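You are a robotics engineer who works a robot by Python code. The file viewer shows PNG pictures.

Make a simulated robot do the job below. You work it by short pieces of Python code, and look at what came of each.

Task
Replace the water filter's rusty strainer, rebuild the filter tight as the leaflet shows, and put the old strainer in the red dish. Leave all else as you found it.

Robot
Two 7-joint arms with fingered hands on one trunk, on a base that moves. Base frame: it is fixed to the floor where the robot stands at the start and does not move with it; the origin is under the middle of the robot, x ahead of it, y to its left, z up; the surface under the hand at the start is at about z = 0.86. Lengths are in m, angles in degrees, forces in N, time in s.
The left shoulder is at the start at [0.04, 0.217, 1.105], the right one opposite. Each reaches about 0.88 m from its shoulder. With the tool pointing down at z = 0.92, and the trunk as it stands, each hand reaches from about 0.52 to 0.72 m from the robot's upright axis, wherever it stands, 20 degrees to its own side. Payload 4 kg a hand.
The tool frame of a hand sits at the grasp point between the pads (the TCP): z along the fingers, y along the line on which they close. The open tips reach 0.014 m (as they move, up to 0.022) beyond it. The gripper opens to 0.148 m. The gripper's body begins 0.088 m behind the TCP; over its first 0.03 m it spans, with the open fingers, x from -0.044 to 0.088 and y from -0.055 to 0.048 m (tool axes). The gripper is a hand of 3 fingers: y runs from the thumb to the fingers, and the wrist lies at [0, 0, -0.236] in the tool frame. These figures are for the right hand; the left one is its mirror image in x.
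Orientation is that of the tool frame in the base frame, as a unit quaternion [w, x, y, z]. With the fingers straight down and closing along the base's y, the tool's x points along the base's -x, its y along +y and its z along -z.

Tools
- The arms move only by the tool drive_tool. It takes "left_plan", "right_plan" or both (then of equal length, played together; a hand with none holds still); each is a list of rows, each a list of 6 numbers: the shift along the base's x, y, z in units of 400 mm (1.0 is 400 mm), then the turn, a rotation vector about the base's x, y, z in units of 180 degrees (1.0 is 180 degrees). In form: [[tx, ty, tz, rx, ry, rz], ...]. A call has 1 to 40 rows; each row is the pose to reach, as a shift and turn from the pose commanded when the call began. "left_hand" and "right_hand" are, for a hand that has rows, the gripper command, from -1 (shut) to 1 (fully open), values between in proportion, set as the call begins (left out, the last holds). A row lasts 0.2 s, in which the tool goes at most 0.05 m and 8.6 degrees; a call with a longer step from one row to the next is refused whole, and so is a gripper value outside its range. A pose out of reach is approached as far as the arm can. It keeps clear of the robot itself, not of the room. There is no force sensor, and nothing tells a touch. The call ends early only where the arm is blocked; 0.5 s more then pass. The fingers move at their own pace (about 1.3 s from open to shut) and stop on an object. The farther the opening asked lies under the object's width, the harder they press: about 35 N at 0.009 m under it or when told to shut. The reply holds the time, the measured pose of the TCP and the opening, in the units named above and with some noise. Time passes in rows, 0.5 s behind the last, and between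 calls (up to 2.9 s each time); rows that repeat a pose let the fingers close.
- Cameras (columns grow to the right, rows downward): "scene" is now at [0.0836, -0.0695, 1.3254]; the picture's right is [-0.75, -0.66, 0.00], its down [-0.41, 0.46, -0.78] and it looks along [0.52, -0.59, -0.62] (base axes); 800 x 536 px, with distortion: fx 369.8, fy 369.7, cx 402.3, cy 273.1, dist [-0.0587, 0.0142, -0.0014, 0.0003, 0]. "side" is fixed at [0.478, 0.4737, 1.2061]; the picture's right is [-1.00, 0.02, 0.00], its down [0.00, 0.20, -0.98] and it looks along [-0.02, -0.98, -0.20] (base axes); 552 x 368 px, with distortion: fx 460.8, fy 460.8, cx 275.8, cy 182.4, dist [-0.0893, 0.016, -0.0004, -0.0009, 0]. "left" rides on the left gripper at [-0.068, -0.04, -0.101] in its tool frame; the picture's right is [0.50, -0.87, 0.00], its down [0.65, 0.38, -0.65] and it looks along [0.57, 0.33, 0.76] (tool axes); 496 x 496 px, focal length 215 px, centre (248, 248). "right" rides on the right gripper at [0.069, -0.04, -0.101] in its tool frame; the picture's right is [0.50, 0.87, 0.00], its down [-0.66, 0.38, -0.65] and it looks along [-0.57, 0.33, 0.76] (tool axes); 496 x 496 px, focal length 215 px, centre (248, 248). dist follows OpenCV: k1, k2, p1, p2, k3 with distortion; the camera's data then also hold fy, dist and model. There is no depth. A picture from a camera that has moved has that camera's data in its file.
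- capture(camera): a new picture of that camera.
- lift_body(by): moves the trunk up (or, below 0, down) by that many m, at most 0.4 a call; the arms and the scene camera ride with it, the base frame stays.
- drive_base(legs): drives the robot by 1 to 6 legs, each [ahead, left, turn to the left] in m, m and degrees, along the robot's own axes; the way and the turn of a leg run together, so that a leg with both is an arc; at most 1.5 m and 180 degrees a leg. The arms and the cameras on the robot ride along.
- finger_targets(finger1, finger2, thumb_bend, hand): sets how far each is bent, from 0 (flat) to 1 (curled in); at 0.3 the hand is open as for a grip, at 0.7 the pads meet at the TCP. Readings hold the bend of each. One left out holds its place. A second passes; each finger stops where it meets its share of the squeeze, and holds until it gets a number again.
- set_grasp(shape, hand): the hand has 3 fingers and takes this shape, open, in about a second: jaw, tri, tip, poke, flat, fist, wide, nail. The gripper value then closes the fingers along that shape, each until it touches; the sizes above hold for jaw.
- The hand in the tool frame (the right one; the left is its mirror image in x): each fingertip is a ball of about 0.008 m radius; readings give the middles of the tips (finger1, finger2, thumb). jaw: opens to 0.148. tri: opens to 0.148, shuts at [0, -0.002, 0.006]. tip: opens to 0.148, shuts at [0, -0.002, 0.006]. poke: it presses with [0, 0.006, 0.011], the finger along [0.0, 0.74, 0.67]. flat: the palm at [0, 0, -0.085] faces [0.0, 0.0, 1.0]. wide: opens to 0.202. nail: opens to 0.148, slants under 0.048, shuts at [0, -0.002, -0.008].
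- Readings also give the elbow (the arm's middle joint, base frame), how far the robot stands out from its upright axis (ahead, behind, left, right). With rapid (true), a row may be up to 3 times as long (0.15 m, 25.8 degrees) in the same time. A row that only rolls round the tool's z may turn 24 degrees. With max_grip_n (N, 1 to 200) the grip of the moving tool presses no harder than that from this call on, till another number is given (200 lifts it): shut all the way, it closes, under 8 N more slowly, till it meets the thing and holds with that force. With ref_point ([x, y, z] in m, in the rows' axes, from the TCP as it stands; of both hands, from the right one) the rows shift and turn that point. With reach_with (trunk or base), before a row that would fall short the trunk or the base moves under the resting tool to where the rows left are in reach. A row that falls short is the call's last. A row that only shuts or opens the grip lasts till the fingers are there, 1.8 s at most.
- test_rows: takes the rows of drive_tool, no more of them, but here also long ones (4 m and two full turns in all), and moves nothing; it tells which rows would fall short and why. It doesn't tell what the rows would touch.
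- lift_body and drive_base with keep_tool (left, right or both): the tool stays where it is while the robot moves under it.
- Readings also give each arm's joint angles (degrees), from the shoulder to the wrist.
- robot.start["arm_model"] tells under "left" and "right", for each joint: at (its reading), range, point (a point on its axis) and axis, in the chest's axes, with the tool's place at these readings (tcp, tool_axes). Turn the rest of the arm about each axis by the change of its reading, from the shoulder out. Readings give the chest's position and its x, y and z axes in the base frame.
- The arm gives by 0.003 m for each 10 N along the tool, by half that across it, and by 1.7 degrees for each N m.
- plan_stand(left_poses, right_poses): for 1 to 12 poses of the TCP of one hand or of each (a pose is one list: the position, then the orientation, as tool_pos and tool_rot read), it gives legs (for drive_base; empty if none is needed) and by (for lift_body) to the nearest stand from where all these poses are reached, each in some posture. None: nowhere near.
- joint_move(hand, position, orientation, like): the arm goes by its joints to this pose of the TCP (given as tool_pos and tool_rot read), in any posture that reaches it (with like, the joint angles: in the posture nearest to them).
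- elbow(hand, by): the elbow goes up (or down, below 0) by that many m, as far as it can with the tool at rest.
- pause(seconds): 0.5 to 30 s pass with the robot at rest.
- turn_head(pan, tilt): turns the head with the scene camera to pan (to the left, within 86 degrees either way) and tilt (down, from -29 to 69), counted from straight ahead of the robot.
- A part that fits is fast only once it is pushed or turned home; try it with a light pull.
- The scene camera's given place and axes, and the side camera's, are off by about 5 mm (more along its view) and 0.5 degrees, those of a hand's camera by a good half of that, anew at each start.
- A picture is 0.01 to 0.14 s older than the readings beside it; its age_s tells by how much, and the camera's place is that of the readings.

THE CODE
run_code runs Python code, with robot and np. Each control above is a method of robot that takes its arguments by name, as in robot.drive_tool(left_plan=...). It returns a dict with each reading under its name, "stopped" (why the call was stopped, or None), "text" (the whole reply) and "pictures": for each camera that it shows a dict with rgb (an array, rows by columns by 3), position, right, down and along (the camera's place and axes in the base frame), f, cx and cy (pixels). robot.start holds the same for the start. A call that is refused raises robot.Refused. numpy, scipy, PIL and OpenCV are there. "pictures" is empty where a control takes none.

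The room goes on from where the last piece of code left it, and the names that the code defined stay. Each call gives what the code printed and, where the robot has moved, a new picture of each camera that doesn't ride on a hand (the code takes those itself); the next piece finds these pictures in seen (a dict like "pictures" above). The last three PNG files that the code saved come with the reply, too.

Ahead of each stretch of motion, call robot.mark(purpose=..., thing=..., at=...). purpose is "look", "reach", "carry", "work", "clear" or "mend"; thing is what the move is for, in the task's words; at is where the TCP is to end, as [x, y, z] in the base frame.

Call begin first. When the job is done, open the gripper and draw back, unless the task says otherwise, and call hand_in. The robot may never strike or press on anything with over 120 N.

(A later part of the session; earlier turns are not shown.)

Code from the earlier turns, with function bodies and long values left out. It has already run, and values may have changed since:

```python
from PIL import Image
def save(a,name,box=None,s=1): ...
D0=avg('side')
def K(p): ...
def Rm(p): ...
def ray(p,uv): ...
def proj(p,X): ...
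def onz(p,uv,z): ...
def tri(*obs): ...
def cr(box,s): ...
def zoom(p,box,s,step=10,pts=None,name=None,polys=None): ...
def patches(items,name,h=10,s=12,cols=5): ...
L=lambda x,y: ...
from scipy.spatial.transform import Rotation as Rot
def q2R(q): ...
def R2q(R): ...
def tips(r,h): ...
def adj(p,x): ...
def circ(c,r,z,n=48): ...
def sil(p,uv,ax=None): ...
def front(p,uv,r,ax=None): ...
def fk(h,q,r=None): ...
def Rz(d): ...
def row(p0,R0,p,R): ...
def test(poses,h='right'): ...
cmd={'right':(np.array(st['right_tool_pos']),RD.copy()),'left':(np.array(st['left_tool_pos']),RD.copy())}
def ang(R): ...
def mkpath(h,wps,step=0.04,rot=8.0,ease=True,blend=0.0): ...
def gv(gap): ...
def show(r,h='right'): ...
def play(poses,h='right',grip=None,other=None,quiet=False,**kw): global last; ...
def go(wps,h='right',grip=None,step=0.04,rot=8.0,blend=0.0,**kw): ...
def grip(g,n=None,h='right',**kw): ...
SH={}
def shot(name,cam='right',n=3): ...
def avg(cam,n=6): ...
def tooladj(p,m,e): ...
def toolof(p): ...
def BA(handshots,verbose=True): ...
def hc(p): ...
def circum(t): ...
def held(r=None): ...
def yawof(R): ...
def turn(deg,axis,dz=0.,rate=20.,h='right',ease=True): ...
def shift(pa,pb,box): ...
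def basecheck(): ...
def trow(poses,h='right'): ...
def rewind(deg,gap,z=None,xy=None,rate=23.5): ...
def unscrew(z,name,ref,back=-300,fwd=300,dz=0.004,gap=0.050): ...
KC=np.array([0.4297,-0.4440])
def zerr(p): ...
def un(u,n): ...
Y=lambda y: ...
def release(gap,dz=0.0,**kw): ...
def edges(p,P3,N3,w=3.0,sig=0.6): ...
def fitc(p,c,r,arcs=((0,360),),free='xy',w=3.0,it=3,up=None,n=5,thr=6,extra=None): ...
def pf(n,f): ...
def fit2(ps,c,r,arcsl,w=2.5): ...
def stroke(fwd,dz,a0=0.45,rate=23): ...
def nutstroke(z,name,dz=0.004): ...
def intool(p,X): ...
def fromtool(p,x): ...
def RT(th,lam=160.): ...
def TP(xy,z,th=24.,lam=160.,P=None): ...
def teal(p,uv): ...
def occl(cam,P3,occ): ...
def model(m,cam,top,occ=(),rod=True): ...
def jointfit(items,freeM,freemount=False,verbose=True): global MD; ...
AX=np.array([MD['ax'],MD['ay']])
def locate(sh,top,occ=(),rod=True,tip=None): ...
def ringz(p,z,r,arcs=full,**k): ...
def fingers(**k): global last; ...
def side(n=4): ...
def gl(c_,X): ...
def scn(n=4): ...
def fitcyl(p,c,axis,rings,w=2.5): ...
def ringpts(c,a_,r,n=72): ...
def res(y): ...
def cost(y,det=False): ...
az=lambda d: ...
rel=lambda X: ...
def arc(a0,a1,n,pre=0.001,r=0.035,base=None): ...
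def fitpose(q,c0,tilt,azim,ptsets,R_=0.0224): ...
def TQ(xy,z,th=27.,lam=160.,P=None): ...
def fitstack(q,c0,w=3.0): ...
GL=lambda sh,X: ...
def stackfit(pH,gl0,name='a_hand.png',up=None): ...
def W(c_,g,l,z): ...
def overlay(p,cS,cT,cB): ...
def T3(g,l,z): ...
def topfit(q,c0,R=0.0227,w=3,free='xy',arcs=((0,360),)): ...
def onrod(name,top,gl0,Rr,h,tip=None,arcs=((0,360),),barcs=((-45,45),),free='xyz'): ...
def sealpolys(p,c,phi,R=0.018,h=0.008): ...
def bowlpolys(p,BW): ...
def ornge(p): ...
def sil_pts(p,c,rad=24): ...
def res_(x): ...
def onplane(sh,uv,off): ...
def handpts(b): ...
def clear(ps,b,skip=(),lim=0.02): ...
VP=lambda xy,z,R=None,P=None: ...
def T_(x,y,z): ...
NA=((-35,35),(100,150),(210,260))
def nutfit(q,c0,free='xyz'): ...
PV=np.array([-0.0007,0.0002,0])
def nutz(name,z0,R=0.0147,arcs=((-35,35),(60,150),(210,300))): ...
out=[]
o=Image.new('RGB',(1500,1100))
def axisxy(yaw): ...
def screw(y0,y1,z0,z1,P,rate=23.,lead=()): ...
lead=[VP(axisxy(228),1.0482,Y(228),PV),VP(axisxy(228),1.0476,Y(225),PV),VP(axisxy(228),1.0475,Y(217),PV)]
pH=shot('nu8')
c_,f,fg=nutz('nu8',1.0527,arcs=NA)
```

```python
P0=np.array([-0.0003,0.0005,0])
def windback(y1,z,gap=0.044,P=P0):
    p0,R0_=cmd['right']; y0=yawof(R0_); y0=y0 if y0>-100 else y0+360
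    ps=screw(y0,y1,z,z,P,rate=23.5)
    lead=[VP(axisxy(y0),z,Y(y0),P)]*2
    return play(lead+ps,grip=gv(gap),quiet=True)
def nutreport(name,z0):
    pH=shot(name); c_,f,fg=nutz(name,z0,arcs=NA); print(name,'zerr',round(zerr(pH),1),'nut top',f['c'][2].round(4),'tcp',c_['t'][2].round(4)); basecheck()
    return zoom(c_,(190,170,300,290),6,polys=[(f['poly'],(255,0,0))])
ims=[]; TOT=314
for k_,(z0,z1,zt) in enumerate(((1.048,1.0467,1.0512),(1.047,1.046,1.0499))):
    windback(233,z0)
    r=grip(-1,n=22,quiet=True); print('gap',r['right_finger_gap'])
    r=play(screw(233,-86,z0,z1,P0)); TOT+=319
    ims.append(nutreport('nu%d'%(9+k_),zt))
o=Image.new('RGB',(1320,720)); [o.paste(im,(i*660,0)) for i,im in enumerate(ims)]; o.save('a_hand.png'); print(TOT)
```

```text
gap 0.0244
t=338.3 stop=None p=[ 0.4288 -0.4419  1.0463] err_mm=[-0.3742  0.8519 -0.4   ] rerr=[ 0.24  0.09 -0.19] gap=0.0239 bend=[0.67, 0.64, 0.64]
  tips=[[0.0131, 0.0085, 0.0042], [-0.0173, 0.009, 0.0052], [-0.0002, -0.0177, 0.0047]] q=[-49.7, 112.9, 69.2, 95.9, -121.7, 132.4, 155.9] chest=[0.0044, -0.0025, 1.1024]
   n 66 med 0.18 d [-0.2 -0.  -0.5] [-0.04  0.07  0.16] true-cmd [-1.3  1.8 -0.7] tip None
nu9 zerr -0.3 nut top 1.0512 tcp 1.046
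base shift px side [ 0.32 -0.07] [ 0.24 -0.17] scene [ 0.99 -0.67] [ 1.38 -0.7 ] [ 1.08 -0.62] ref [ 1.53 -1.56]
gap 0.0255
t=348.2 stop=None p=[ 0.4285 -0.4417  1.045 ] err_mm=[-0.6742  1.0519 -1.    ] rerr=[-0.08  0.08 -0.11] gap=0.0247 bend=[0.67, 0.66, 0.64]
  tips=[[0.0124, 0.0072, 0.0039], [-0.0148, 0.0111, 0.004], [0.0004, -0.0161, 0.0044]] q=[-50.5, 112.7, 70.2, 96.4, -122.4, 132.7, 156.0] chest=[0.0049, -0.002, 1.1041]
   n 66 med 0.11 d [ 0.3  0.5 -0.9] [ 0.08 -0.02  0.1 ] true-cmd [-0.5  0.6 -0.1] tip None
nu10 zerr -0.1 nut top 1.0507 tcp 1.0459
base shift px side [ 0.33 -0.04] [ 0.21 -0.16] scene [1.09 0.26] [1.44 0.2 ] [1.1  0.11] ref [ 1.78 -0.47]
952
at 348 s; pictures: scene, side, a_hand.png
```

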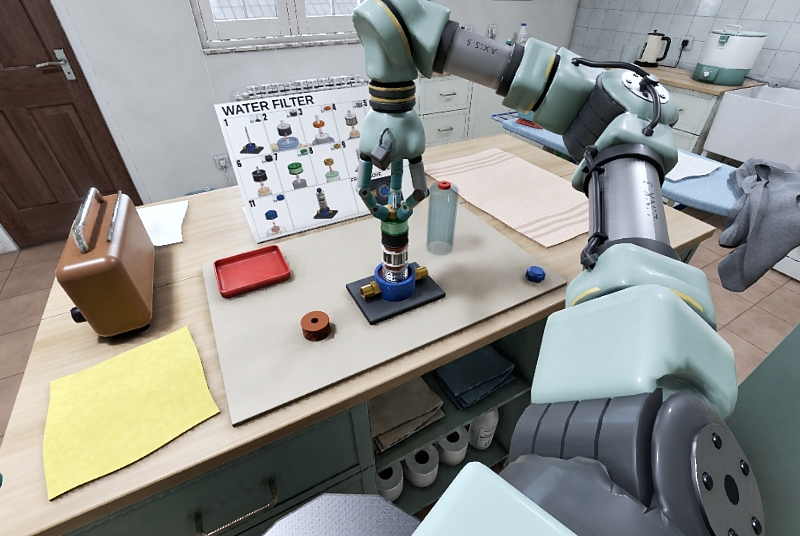

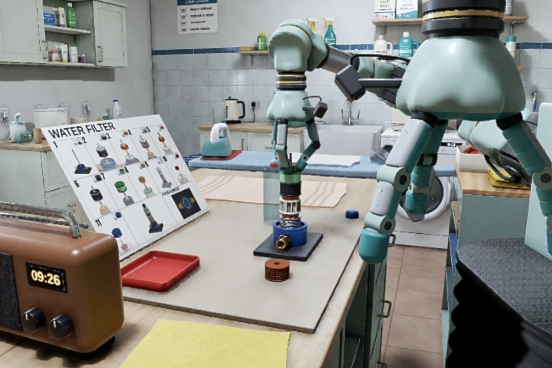

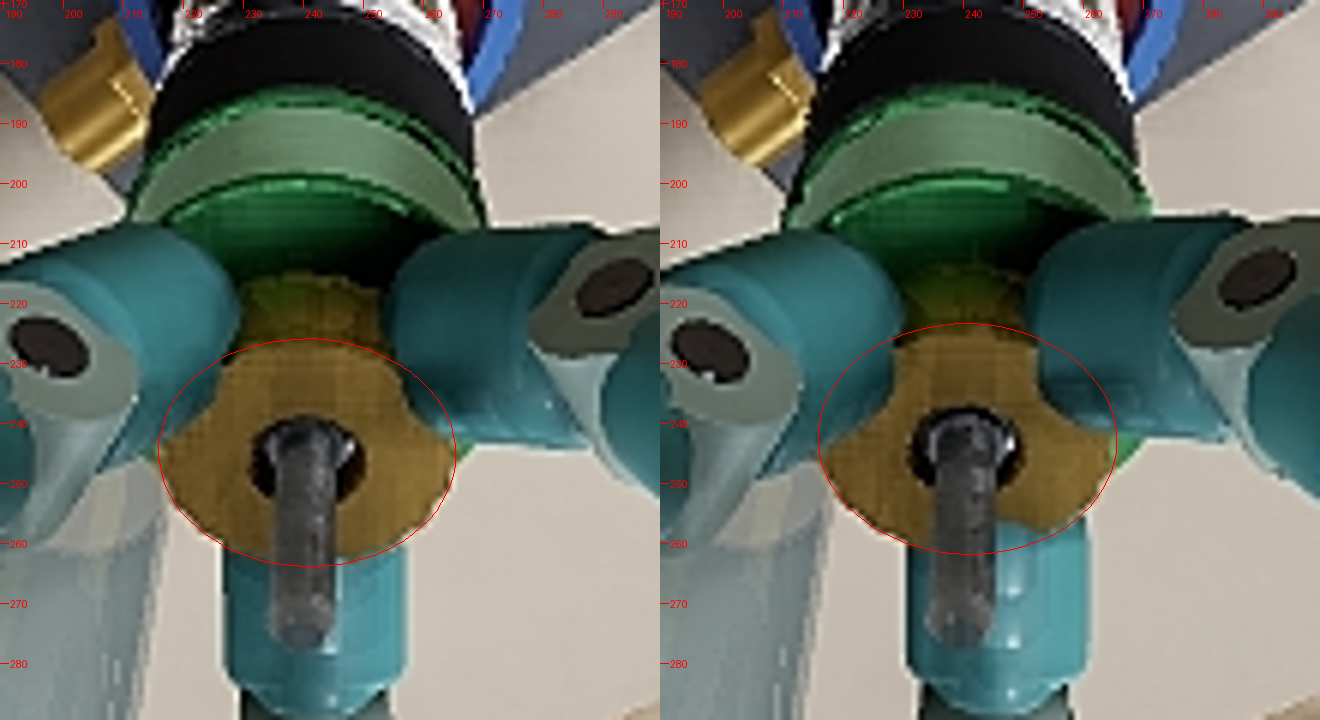

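```python
from scipy.ndimage import map_coordinates as mc, gaussian_filter as gf
def prof(name):
    im=SH[name]['rgb'].astype(float); g=gf(im,(0.4,0.4,0))
    sat=g[...,0]-g[...,2]; dark=g.sum(-1)
    blk=dark[228:250,228:256]; w=np.maximum(70-blk,0); u=228+(w.sum(0)*np.arange(28)).sum()/w.sum()
    vs=np.arange(225,290,0.1); a=np.mean([mc(sat,[vs,np.full_like(vs,u+d)],order=1) for d in(-1,0,1)],0)
    b=np.mean([mc(g[...,2]-g[...,0],[vs,np.full_like(vs,u+d-0.7)],order=1) for d in(-1.5,0,1.5)],0)
    i0=np.argmax(vs>228); top=a[i0:i0+30].mean(); v1=vs[i0+np.argmax(a[i0:]<top/2)]
    j0=np.argmax(vs>266); lo=b[j0-30:j0].mean(); hi=b[-80:-50].mean(); v2=vs[j0+np.argmax(b[j0:]>(lo+hi)/2)]
    return u,v1,v2
for nm,tot in (('n5',0),('n8o',323),('n9o',646),('n10o',969),('n11o',1292),('nu7',-314),('nu8',-314),('nu9',-633),('nu10',-952)):
    u,v1,v2=prof(nm); q=hc(SH[nm]); t_,R_=toolof(SH[nm]); a_=R_[:,2]
    def zat(v,rad):
        o,d=ray(q,(u,v)); ot=R_.T@(o-t_); dt=R_.T@d; k=(np.hypot(*ot[:2])-rad)/np.hypot(*dt[:2]); return ot[2]+k*dt[2]
    print(nm,tot,round(u,1),round(v1,1),round(v2,1),'tip-top mm',round((zat(v1,0.0055)-zat(v2,-0.0022))*1000,2))
```

```text
n5 0 242.1 232.5 274.6 tip-top mm 26.43
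n8o 323 241.6 233.3 273.5 tip-top mm 24.86
n9o 646 242.7 233.8 272.5 tip-top mm 23.68
n10o 969 241.9 235.8 273.0 tip-top mm 22.1
n11o 1292 241.9 234.4 269.6 tip-top mm 20.98
nu7 -314 239.4 237.5 273.9 tip-top mm 21.09
nu8 -314 239.0 238.1 274.0 tip-top mm 20.6
nu9 -633 238.9 239.0 276.8 tip-top mm 21.71
nu10 -952 239.3 237.1 276.8 tip-top mm 23.48
at 348 s; pictures: none, as the robot has not moved
```

```python
def tiptop(nm):
    u,v1,v2=prof(nm); q=hc(SH[nm]); t_,R_=toolof(SH[nm])
    def zat(v,rad):
        o,d=ray(q,(u,v)); ot=R_.T@(o-t_); dt=R_.T@d; k=(np.hypot(*ot[:2])-rad)/np.hypot(*dt[:2]); return ot[2]+k*dt[2]
    h=(zat(v1,0.0055)-zat(v2,-0.0022))*1000; return round(h,2),round((26.4-h)/1.37*323)
windback(233,1.0465)
r=grip(-1,n=22,quiet=True); print('gap',r['right_finger_gap'])
r=play(screw(233,-86,1.0465,1.046,P0)); TOT+=319
im=nutreport('nu11',1.0495); print(TOT,tiptop('nu11')); im.save('a_hand.png')
```

```text
gap 0.0255
t=357.9 stop=None p=[ 0.428  -0.4443  1.0469] err_mm=[-1.1742 -1.5481  0.9   ] rerr=[ 0.01 -0.32 -0.68] gap=0.0246 bend=[0.61, 0.62, 0.63]
  tips=[[0.0223, 0.0102, 0.0069], [-0.0178, 0.013, 0.0074], [0.0003, -0.0195, 0.0066]] q=[-49.4, 112.8, 68.9, 96.1, -121.8, 132.1, 156.5] chest=[0.0044, -0.002, 1.103]
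   n 67 med 0.14 d [ 0.1 -0.7 -0.7] [-0.05 -0.02  0.06] true-cmd [-1.5 -0.9  0.8] tip None
nu11 zerr 1.2 nut top 1.049 tcp 1.0468
base shift px side [ 0.33 -0.06] [ 0.24 -0.14] scene [ 0.32 -0.11] [ 0.51 -0.2 ] [ 0.28 -0.22] ref [ 0.51 -0.51]
1271 (np.float64(24.99), 332)
at 358 s; pictures: scene, side, a_hand.png
```

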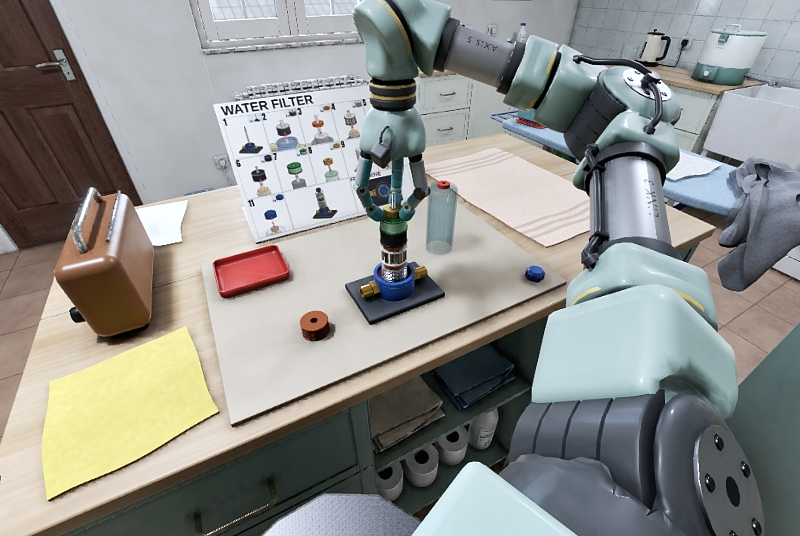

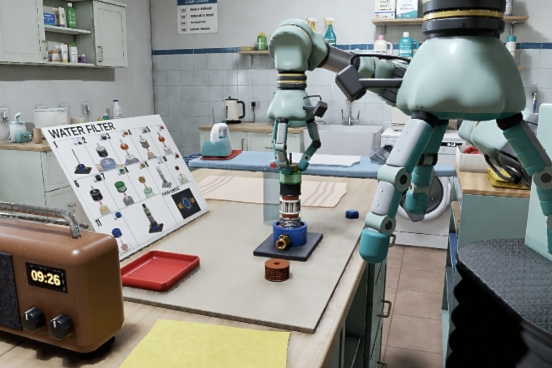

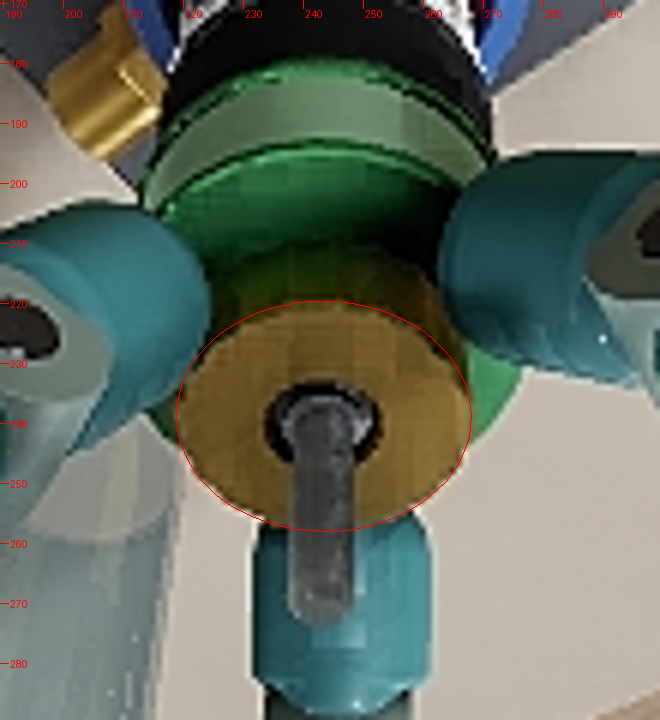

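```python
windback(233,1.047)
r=grip(-1,n=25); pH=shot('nu12o',n=2); zoom(pH,(190,170,300,290),6,name='a_hand0.png')
r=play(screw(233,33,1.047,1.0467,P0)); TOT+=200
im=nutreport('nu12',1.0485); print(TOT); im.save('a_hand.png')
zoom(side(),(268,145,312,190),20,name='a_side.png')
```

```text
t=364.2 stop=None p=[ 0.4272 -0.4418  1.0463] err_mm=[-2.8812  0.6595 -0.7   ] rerr=[-0.1   0.21 -0.02] gap=0.0273 bend=[0.65, 0.63, 0.64]
  tips=[[0.0168, 0.0096, 0.0038], [-0.0174, 0.0114, 0.0051], [0.0004, -0.0181, 0.0044]] q=[-30.8, 119.1, 39.8, 96.0, -102.1, 113.0, -156.4] chest=[0.0033, -0.0009, 1.105]
t=366.8 stop=None p=[ 0.4269 -0.4438  1.0455] err_mm=[-2.6157  0.4983 -1.2   ] rerr=[ 0.36 -0.01 -0.12] gap=0.026 bend=[0.67, 0.65, 0.64]
  tips=[[0.0134, 0.0078, 0.0026], [-0.0165, 0.0091, 0.0042], [0.0, -0.0165, 0.0041]] q=[-40.3, 114.7, 55.4, 95.8, -112.9, 123.7, 40.3] chest=[0.0038, -0.0012, 1.1043]
   n 80 med 0.09 d [0.5 0.2 0.4] [ 0.04 -0.09  0.09] true-cmd [-1.6  1.5 -0.2] tip None
nu12 zerr -1.0 nut top 1.0481 tcp 1.0465
base shift px side [ 0.32 -0.05] [ 0.23 -0.13] scene [ 0.5  -0.06] [ 0.74 -0.07] [ 0.35 -0.14] ref [ 0.88 -0.57]
1471
at 367 s; pictures: scene, side, a_hand0.png, a_hand.png, a_side.png
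```

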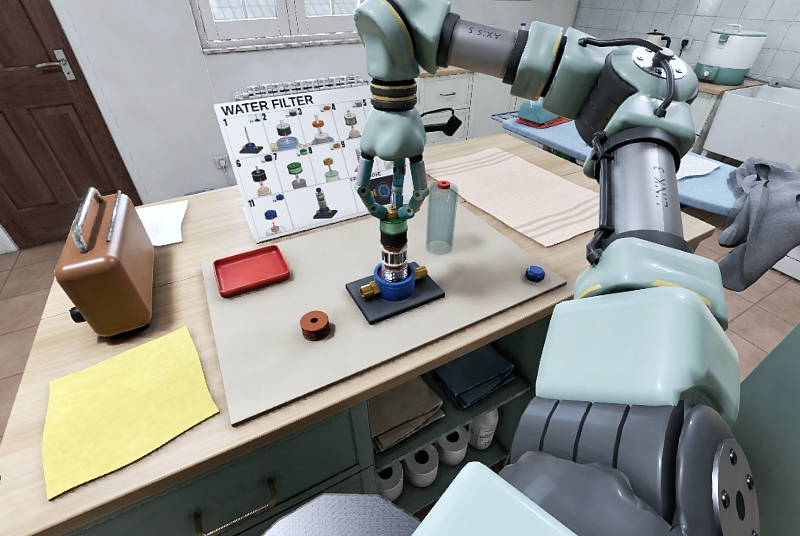

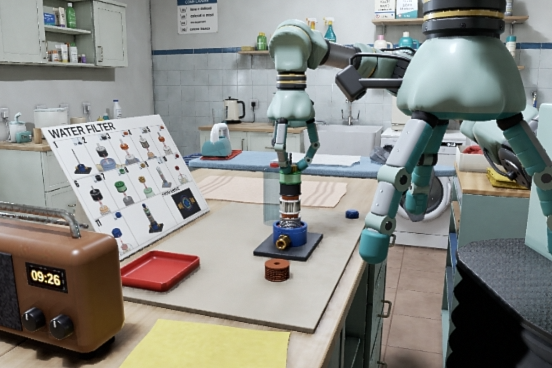

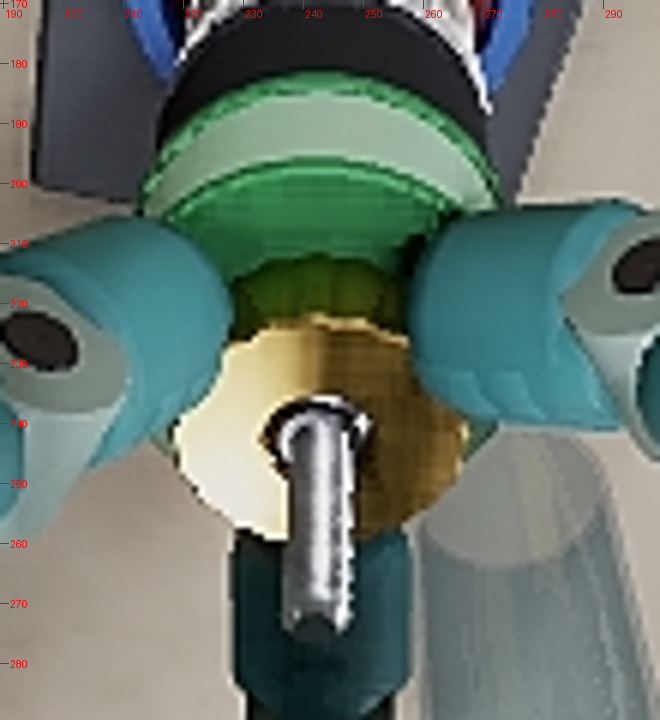

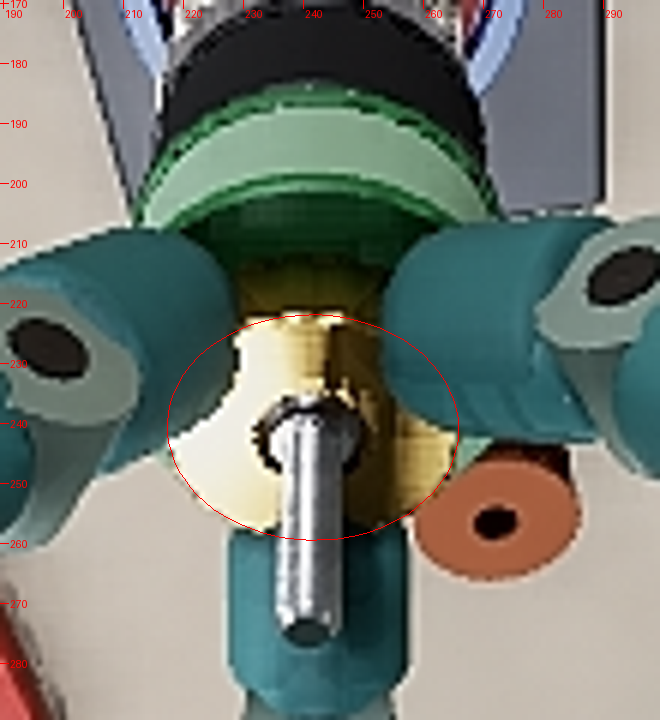

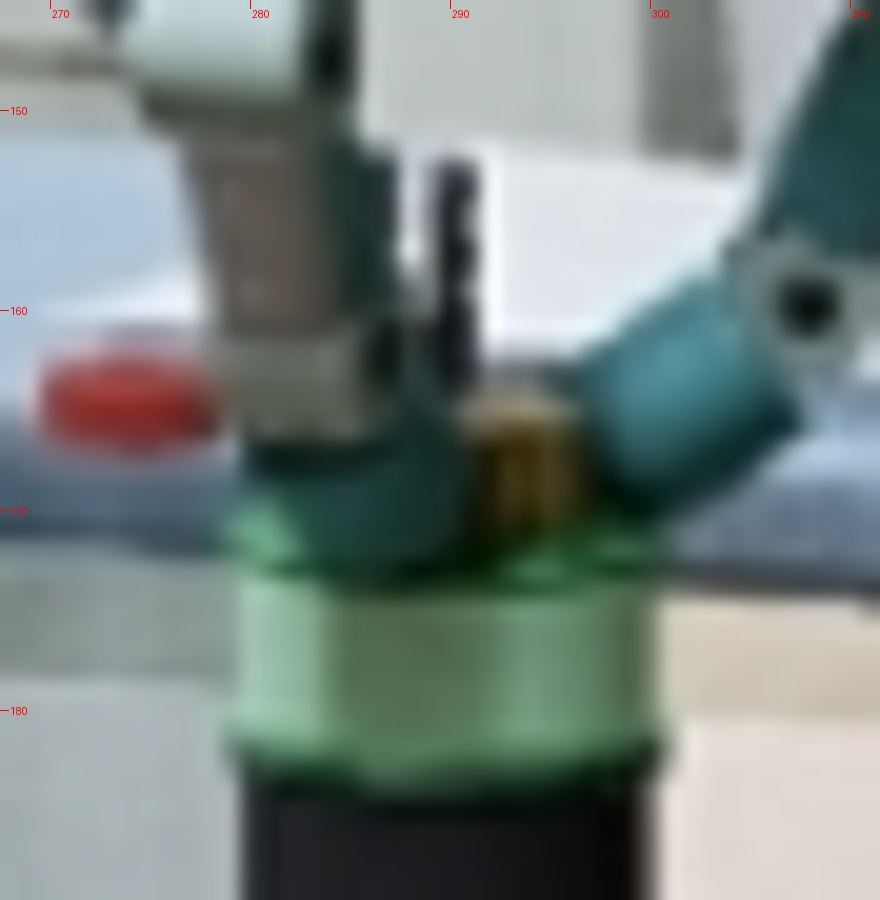

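```python
def port():
    d=avg('side',3); s_=shift(D0,d,(274,233,292,250)); return s_
def rz(r,sh=None):
    a_=np.degrees(Rot.from_matrix(q2R(r['right_tool_rot'])@cmd['right'][1].T).as_rotvec())[2]
    b_=np.degrees(Rot.from_matrix(toolof(sh)[1]@cmd['right'][1].T).as_rotvec())[2] if sh else np.nan
    return round(a_,2),round(b_,2)
pt0=port(); print('port',pt0); yw=33
for k_ in range(4):
    y1=max(yw-30,-87); r=play(screw(yw,y1,1.0464,1.0464,P0,rate=15),quiet=True); TOT+=yw-y1; yw=y1
    pH=shot('nu13_%d'%k_,n=2); pt=port(); print(TOT,'yaw',yw,'twist',rz(r,pH),'port',pt-pt0,'bend',r['right_bend'],'gap',r['right_finger_gap'])
    if abs((pt-pt0)[0])>0.6 or np.mean(rz(r,pH))>0.7: break
ims=[zoom(SH[n_],(190,170,300,290),4) for n_ in ['nu12']+['nu13_%d'%i for i in range(k_+1)]]
o=Image.new('RGB',(440*len(ims),480)); [o.paste(im,(i*440,0)) for i,im in enumerate(ims)]; o.save('a_hand.png')
zoom(side(),(245,145,330,270),8,name='a_side.png')
```

```text
port [ 0.44 -0.  ]
1501 yaw 3 twist (np.float64(-0.14), np.float64(-0.23)) port [ 0.   -0.07] bend [0.66, 0.65, 0.64] gap 0.0259
1531 yaw -27 twist (np.float64(-0.29), np.float64(-0.22)) port [ 0.02 -0.08] bend [0.67, 0.65, 0.64] gap 0.0258
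1561 yaw -57 twist (np.float64(0.13), np.float64(0.14)) port [-0.03 -0.09] bend [0.67, 0.65, 0.64] gap 0.0258
1591 yaw -87 twist (np.float64(0.08), np.float64(0.0)) port [-0.03 -0.09] bend [0.67, 0.65, 0.64] gap 0.0255
at 371 s; pictures: scene, side, a_side.png
```

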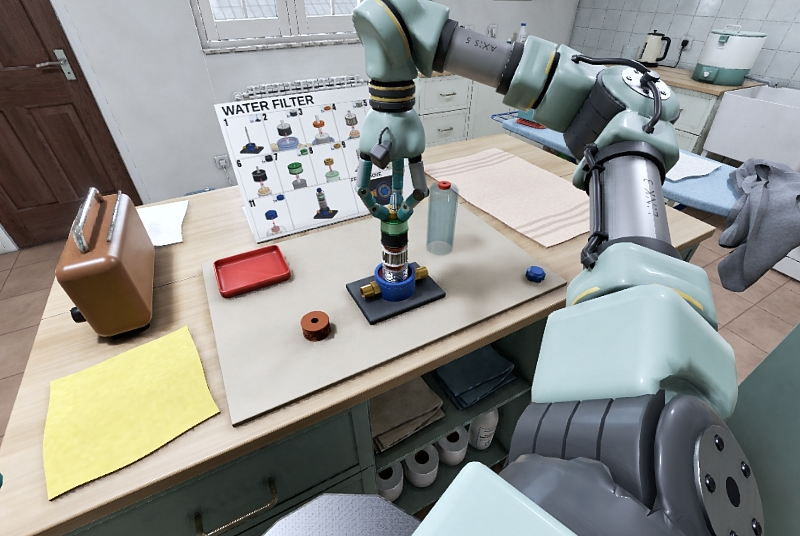

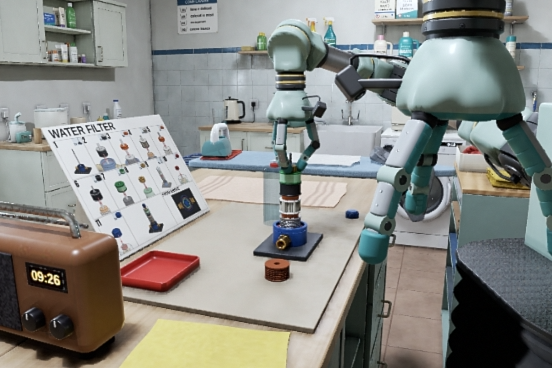

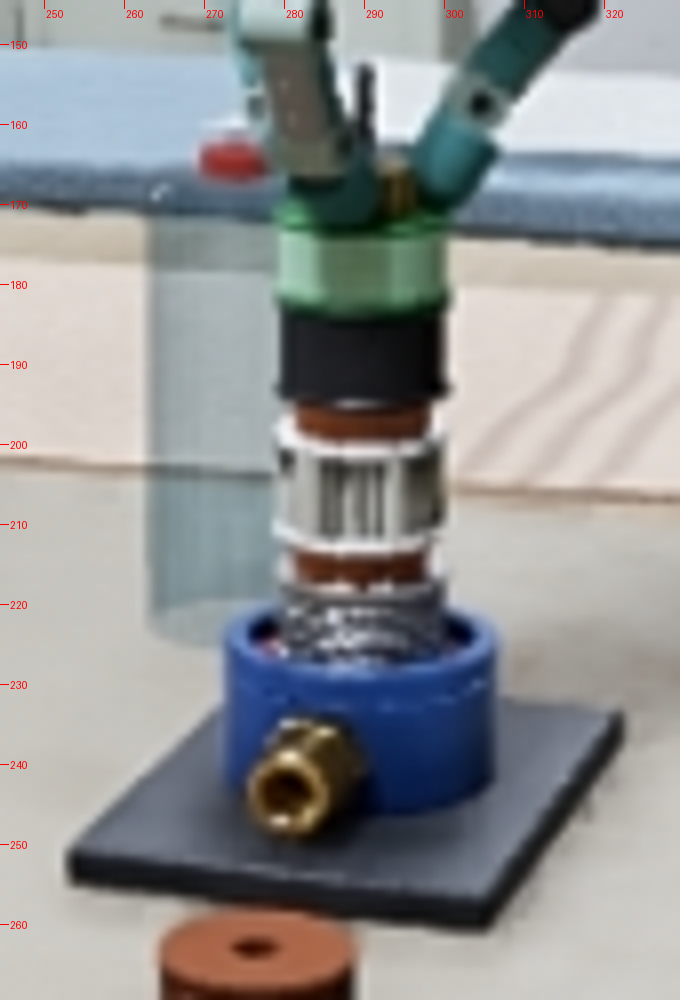

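```python
pH=shot('nu14',n=4); print(tiptop('nu14'),tiptop('n5'),tiptop('n2'),tiptop('n6'))
ims=[zoom(SH[n_],(205,200,280,285),6) for n_ in ['nu12','nu13_0','nu13_1','nu13_2','nu14','n6']]
o=Image.new('RGB',(450*3,510*2)); [o.paste(im,((i%3)*450,(i//3)*510)) for i,im in enumerate(ims)]; o.save('a_nut.png')
```

```text
(np.float64(25.46), 221) (np.float64(26.43), -7) (np.float64(23.56), 670) (np.float64(26.16), 56)
at 371 s; pictures: a_nut.png
```

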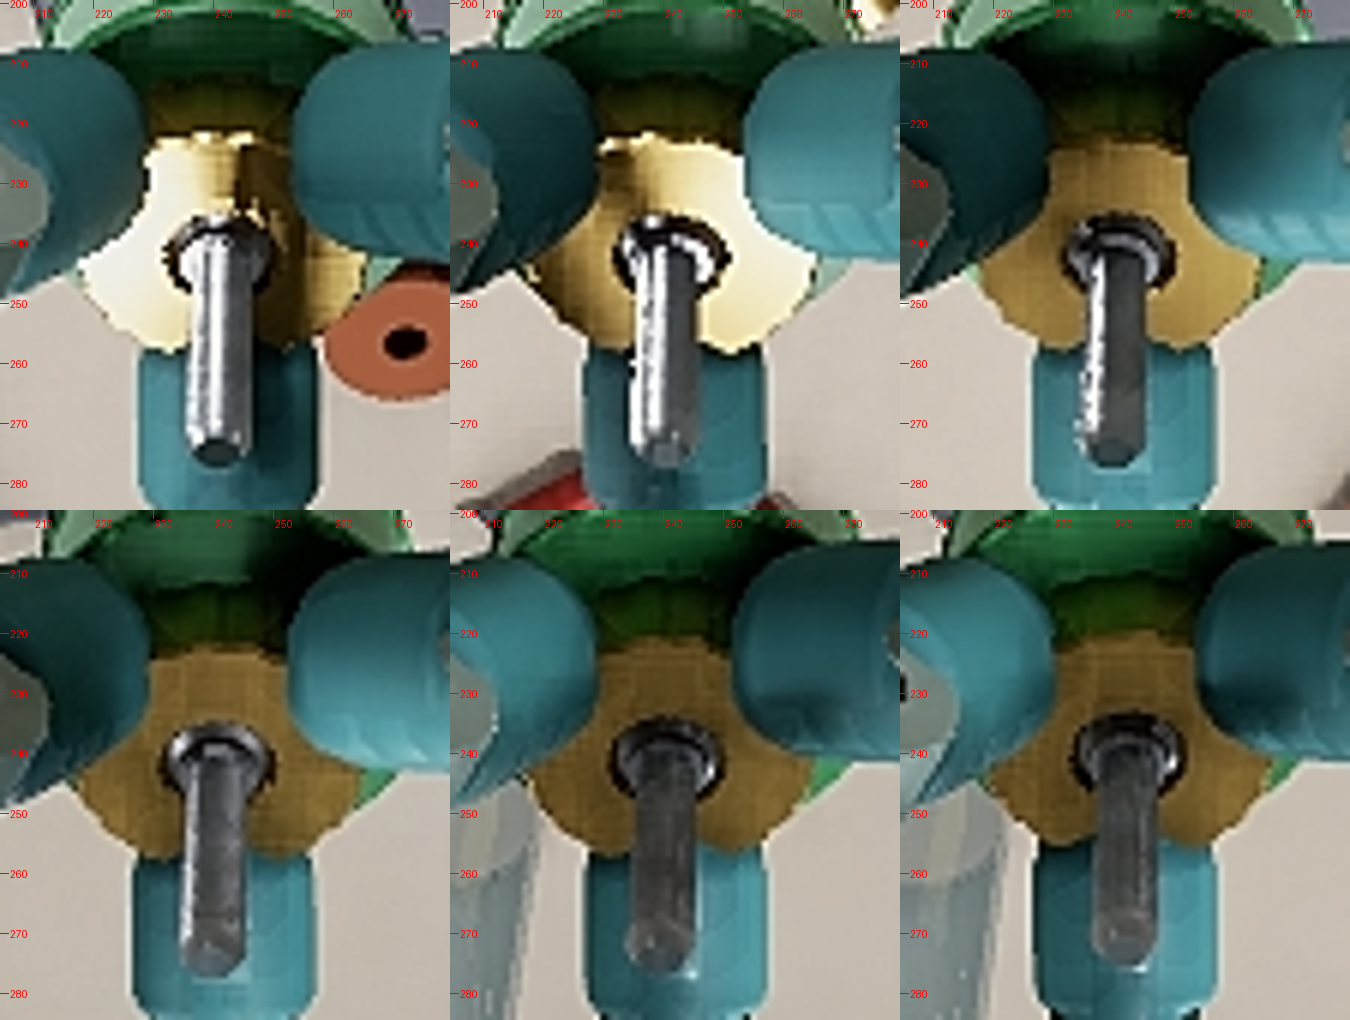

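```python
windback(63,1.0462)
r=grip(-1,n=25); pH=shot('nu15o',n=2); print('twist',rz(r,pH)); yw=63; names=['nu15o']; pt0=port()
for k_ in range(6):
    y1=yw-22; r=play(screw(yw,y1,1.0458,1.0458,P0,rate=11),quiet=True); TOT+=yw-y1; yw=y1
    pH=shot('nu15_%d'%k_,n=3); names.append('nu15_%d'%k_); pt=port(); print(TOT,'yaw',yw,'twist',rz(r,pH),'port',pt-pt0,'bend',r['right_bend'],'gap',r['right_finger_gap'],'tips',r['right_fingertips'])
    if abs((pt-pt0)[0])>0.6 or np.mean(rz(r,pH))>0.55: break
ims=[zoom(SH[n_],(205,200,280,285),5) for n_ in names]
o=Image.new('RGB',(375*4,425*2)); [o.paste(im,((i%4)*375,(i//4)*425)) for i,im in enumerate(ims)]; o.save('a_nut.png')
zoom(side(),(245,145,330,270),8,name='a_side.png')
```

```text
t=376.3 stop=None p=[ 0.4296 -0.4429  1.0472] err_mm=[-0.3281  1.1998  1.    ] rerr=[ 0.17  0.38 -0.07] gap=0.0206 bend=[0.64, 0.66, 0.64]
  tips=[[0.0168, 0.0106, 0.0045], [-0.0144, 0.0084, 0.0048], [-0.0002, -0.018, 0.006]] q=[-37.9, 116.0, 51.5, 95.3, -110.2, 121.4, 10.8] chest=[0.0039, -0.0017, 1.1042]
twist (np.float64(-0.07), np.float64(-0.15))
1613 yaw 41 twist (np.float64(0.58), np.float64(0.57)) port [0.04 0.02] bend [0.65, 0.66, 0.65] gap 0.0195 tips [[0.0165, 0.0101, 0.0046], [-0.0124, 0.0091, 0.005], [0.0004, -0.0155, 0.0047]]
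at 377 s; pictures: scene, side, a_nut.png, a_side.png
```

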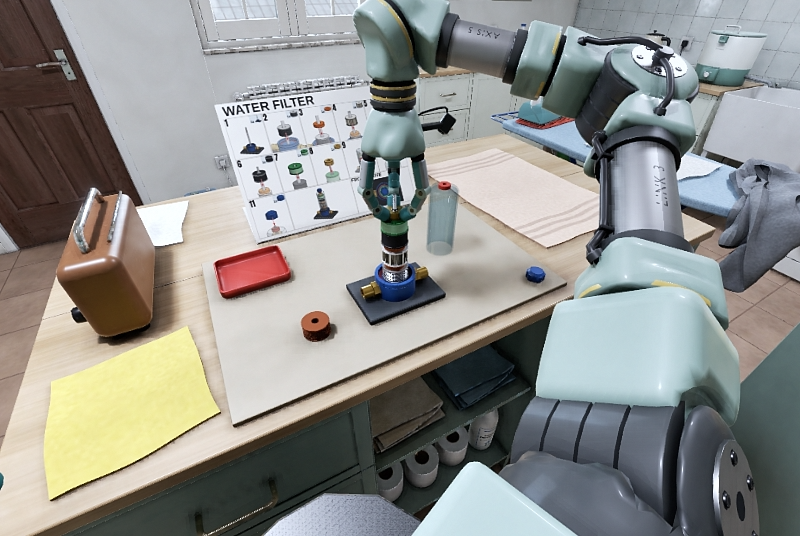

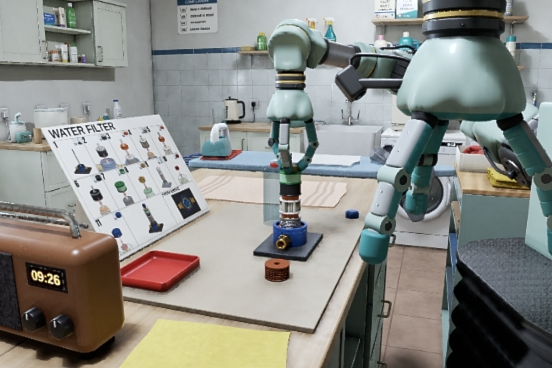

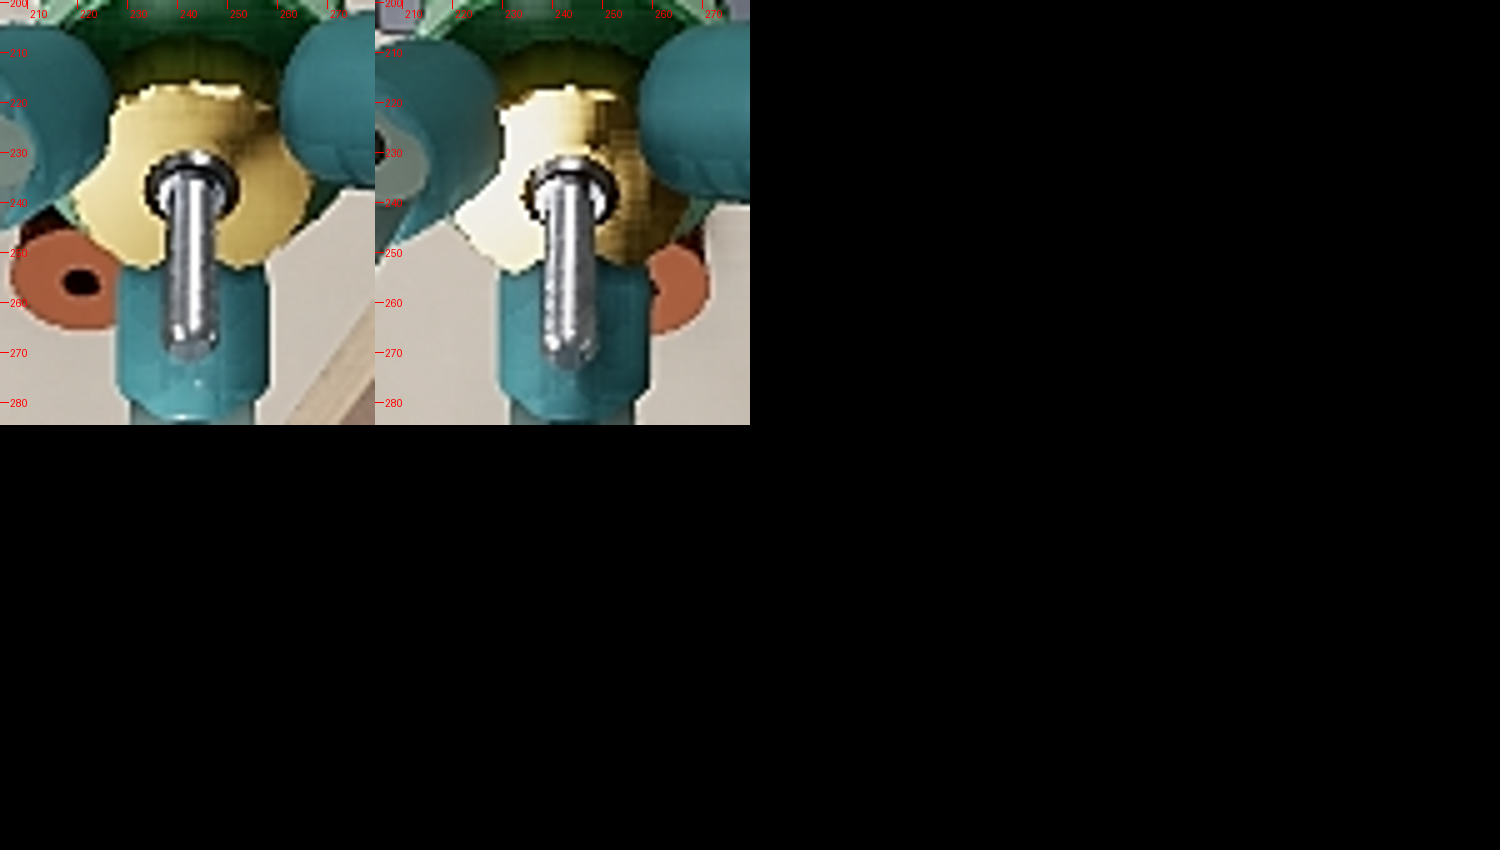

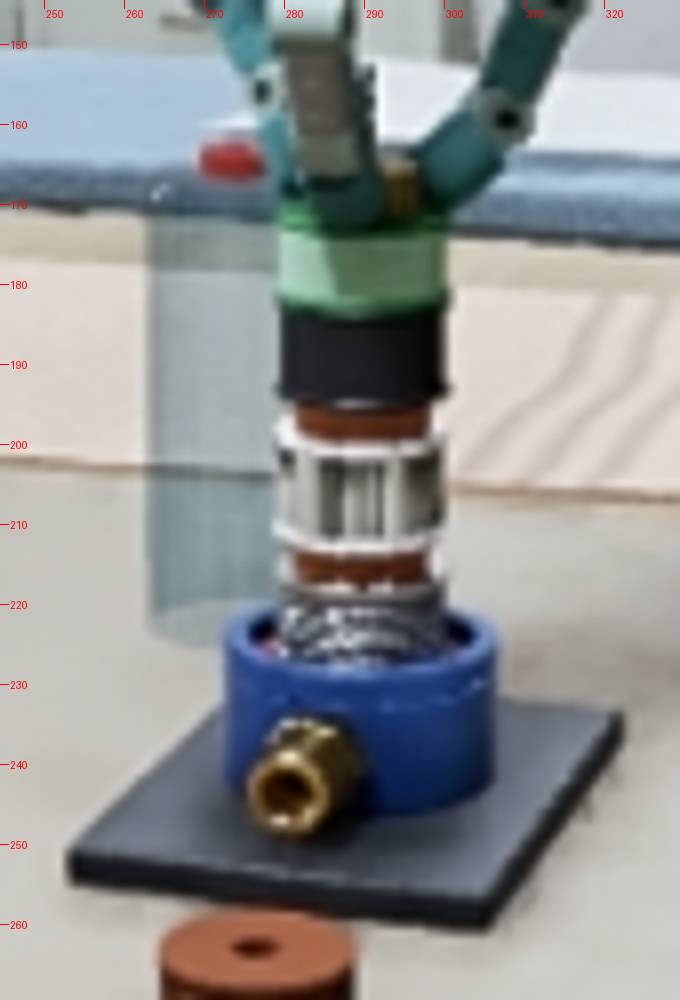

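```python
for k_ in range(1,3):
    y1=yw-12; r=play(screw(yw,y1,1.0458,1.0458,P0,rate=8),quiet=True); TOT+=yw-y1; yw=y1
    pH=shot('nu15_%d'%k_,n=3); names.append('nu15_%d'%k_); pt=port(); print(TOT,'yaw',yw,'twist',rz(r,pH),'port',pt-pt0,'bend',r['right_bend'],'gap',r['right_finger_gap'],'tips',r['right_fingertips'])
    if abs((pt-pt0)[0])>0.6: break
ims=[zoom(SH[n_],(210,200,275,265),7) for n_ in names]
o=Image.new('RGB',(455*2,455*2)); [o.paste(im,((i%2)*455,(i//2)*455)) for i,im in enumerate(ims)]; o.save('a_nut.png')
zoom(side(),(245,145,330,270),8,name='a_side.png')
```

```text
1625 yaw 29 twist (np.float64(0.07), np.float64(0.07)) port [0.05 0.03] bend [0.69, 0.65, 0.65] gap 0.0183 tips [[0.0122, 0.006, 0.0027], [-0.0121, 0.0122, 0.0056], [0.0004, -0.0155, 0.0047]]
1637 yaw 17 twist (np.float64(0.25), np.float64(0.21)) port [0.08 0.05] bend [0.68, 0.66, 0.65] gap 0.0187 tips [[0.0146, 0.0032, 0.0036], [-0.0087, 0.0137, 0.0054], [0.0004, -0.0155, 0.0047]]
at 380 s; pictures: scene, side, a_nut.png, a_side.png
```

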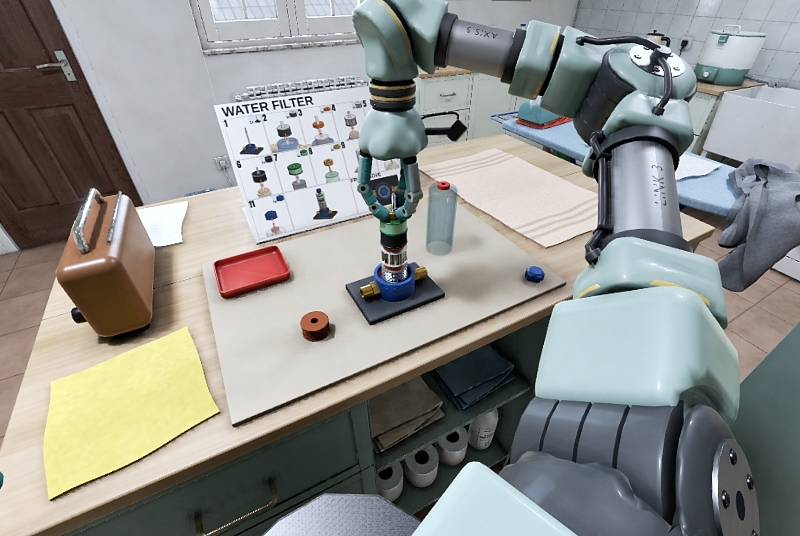

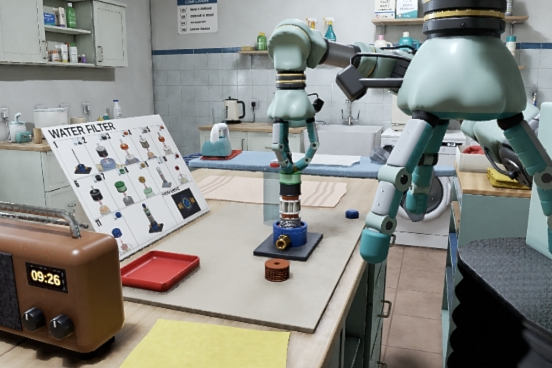

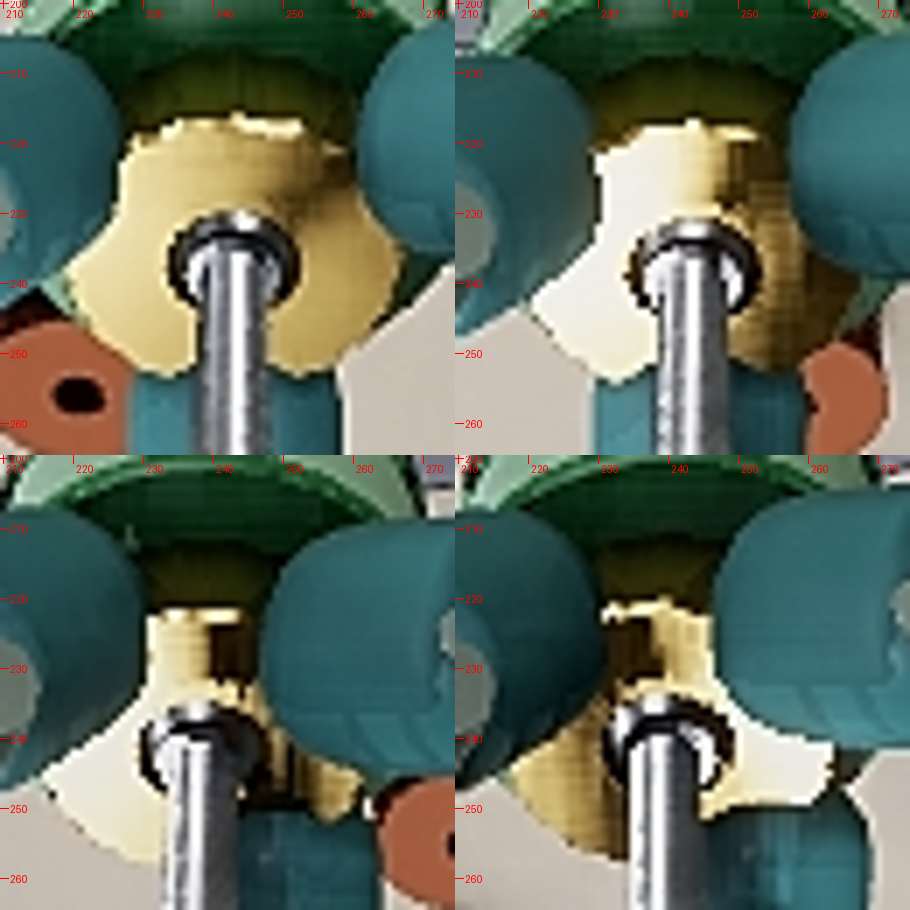

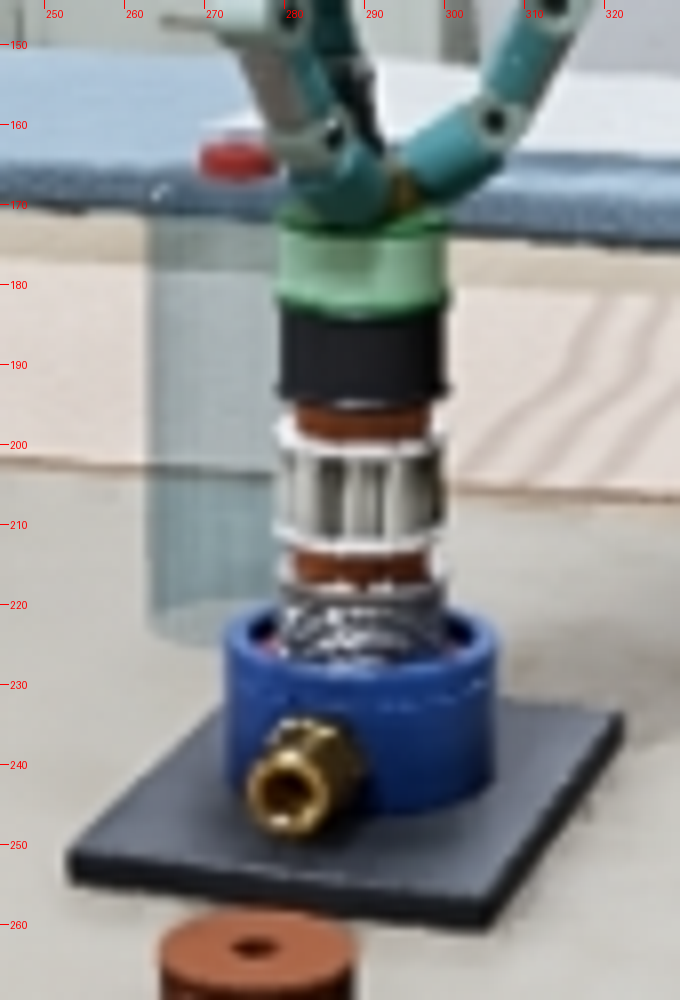

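```python
def tang(r_):
    T=np.array(r_['right_fingertips']); return np.round([T[0]@np.array([-0.5,0.866,0]),T[1]@np.array([-0.5,-0.866,0]),T[2]@np.array([1,0,0])],4)*1000
for k_ in ['k3','k4','k5','k6','k8','n3','n4','n6','n7','n8','nu7','nu9','nu10','nu11','nu12','nu13_0','nu13_1','nu13_2','nu13_3','nu15o','nu15_0','nu15_1','nu15_2']:
    s_=SH[k_]; R_=s_['cmd'][1]
    a_=np.degrees(Rot.from_matrix(q2R(s_['r']['right_tool_rot'])@R_.T).as_rotvec())[2]
    print(k_,'yaw',round(yawof(R_)),'twist',round(a_,2),'tangential',tang(s_['r']),'bend',s_['r']['right_bend'])
ims=[zoom(SH[n_],(200,190,290,290),5) for n_ in ['n2','n3','n4','n5','k3','k4']]
o=Image.new('RGB',(450*3,1000)); [o.paste(im,((i%3)*450,(i//3)*500)) for i,im in enumerate(ims)]; o.save('a_nut.png')
```

```text
k3 yaw -100 twist -0.14 tangential [-0.5 -0.1 -0.3] bend [0.63, 0.62, 0.62]
k4 yaw -84 twist -0.32 tangential [ 0.9 -0.1 -0.3] bend [0.64, 0.62, 0.62]
k5 yaw 60 twist -0.16 tangential [ 1.2  0.5 -0.3] bend [0.64, 0.62, 0.61]
k6 yaw -130 twist 0.05 tangential [-0.1  0.5 -0.3] bend [0.64, 0.62, 0.61]
k8 yaw -130 twist 0.05 tangential [ 0.7  0.7 -0.2] bend [0.63, 0.62, 0.62]
n3 yaw -82 twist 0.11 tangential [ 0.   0.2 -0.3] bend [0.66, 0.67, 0.65]
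n4 yaw -60 twist -0.36 tangential [0.9 0.2 0.6] bend [0.66, 0.67, 0.65]
n6 yaw -88 twist 0.11 tangential [-1.   0.6 -0.5] bend [0.66, 0.65, 0.65]
n7 yaw -125 twist 0.03 tangential [-1.  -0.3 -0.3] bend [0.66, 0.66, 0.65]
n8 yaw -125 twist -0.13 tangential [-0.6  0.4 -0.2] bend [0.64, 0.64, 0.64]
nu7 yaw -86 twist -0.44 tangential [-0.6  0.2 -0.4] bend [0.65, 0.63, 0.63]
nu9 yaw -86 twist -0.19 tangential [ 0.8  0.9 -0.2] bend [0.67, 0.64, 0.64]
nu10 yaw -86 twist -0.11 tangential [ 0.  -2.2  0.4] bend [0.67, 0.66, 0.64]
nu11 yaw -86 twist -0.68 tangential [-2.3 -2.4  0.3] bend [0.61, 0.62, 0.63]
nu12 yaw 33 twist -0.12 tangential [0.1 0.4 0. ] bend [0.67, 0.65, 0.64]
nu13_0 yaw 3 twist -0.14 tangential [0.1 0.4 0. ] bend [0.66, 0.65, 0.64]
nu13_1 yaw -27 twist -0.29 tangential [0.1 0.4 0. ] bend [0.67, 0.65, 0.64]
nu13_2 yaw -57 twist 0.13 tangential [0.1 0.4 0. ] bend [0.67, 0.65, 0.64]
nu13_3 yaw -87 twist 0.08 tangential [-1.4  0.4  0. ] bend [0.67, 0.65, 0.64]
nu15o yaw 63 twist -0.07 tangential [ 0.8 -0.1 -0.2] bend [0.64, 0.66, 0.64]
nu15_0 yaw 41 twist 0.58 tangential [ 0.5 -1.7  0.4] bend [0.65, 0.66, 0.65]
nu15_1 yaw 29 twist 0.07 tangential [-0.9 -4.5  0.4] bend [0.69, 0.65, 0.65]
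nu15_2 yaw 17 twist 0.25 tangential [-4.5 -7.5  0.4] bend [0.68, 0.66, 0.65]
at 380 s; pictures: a_nut.png
```

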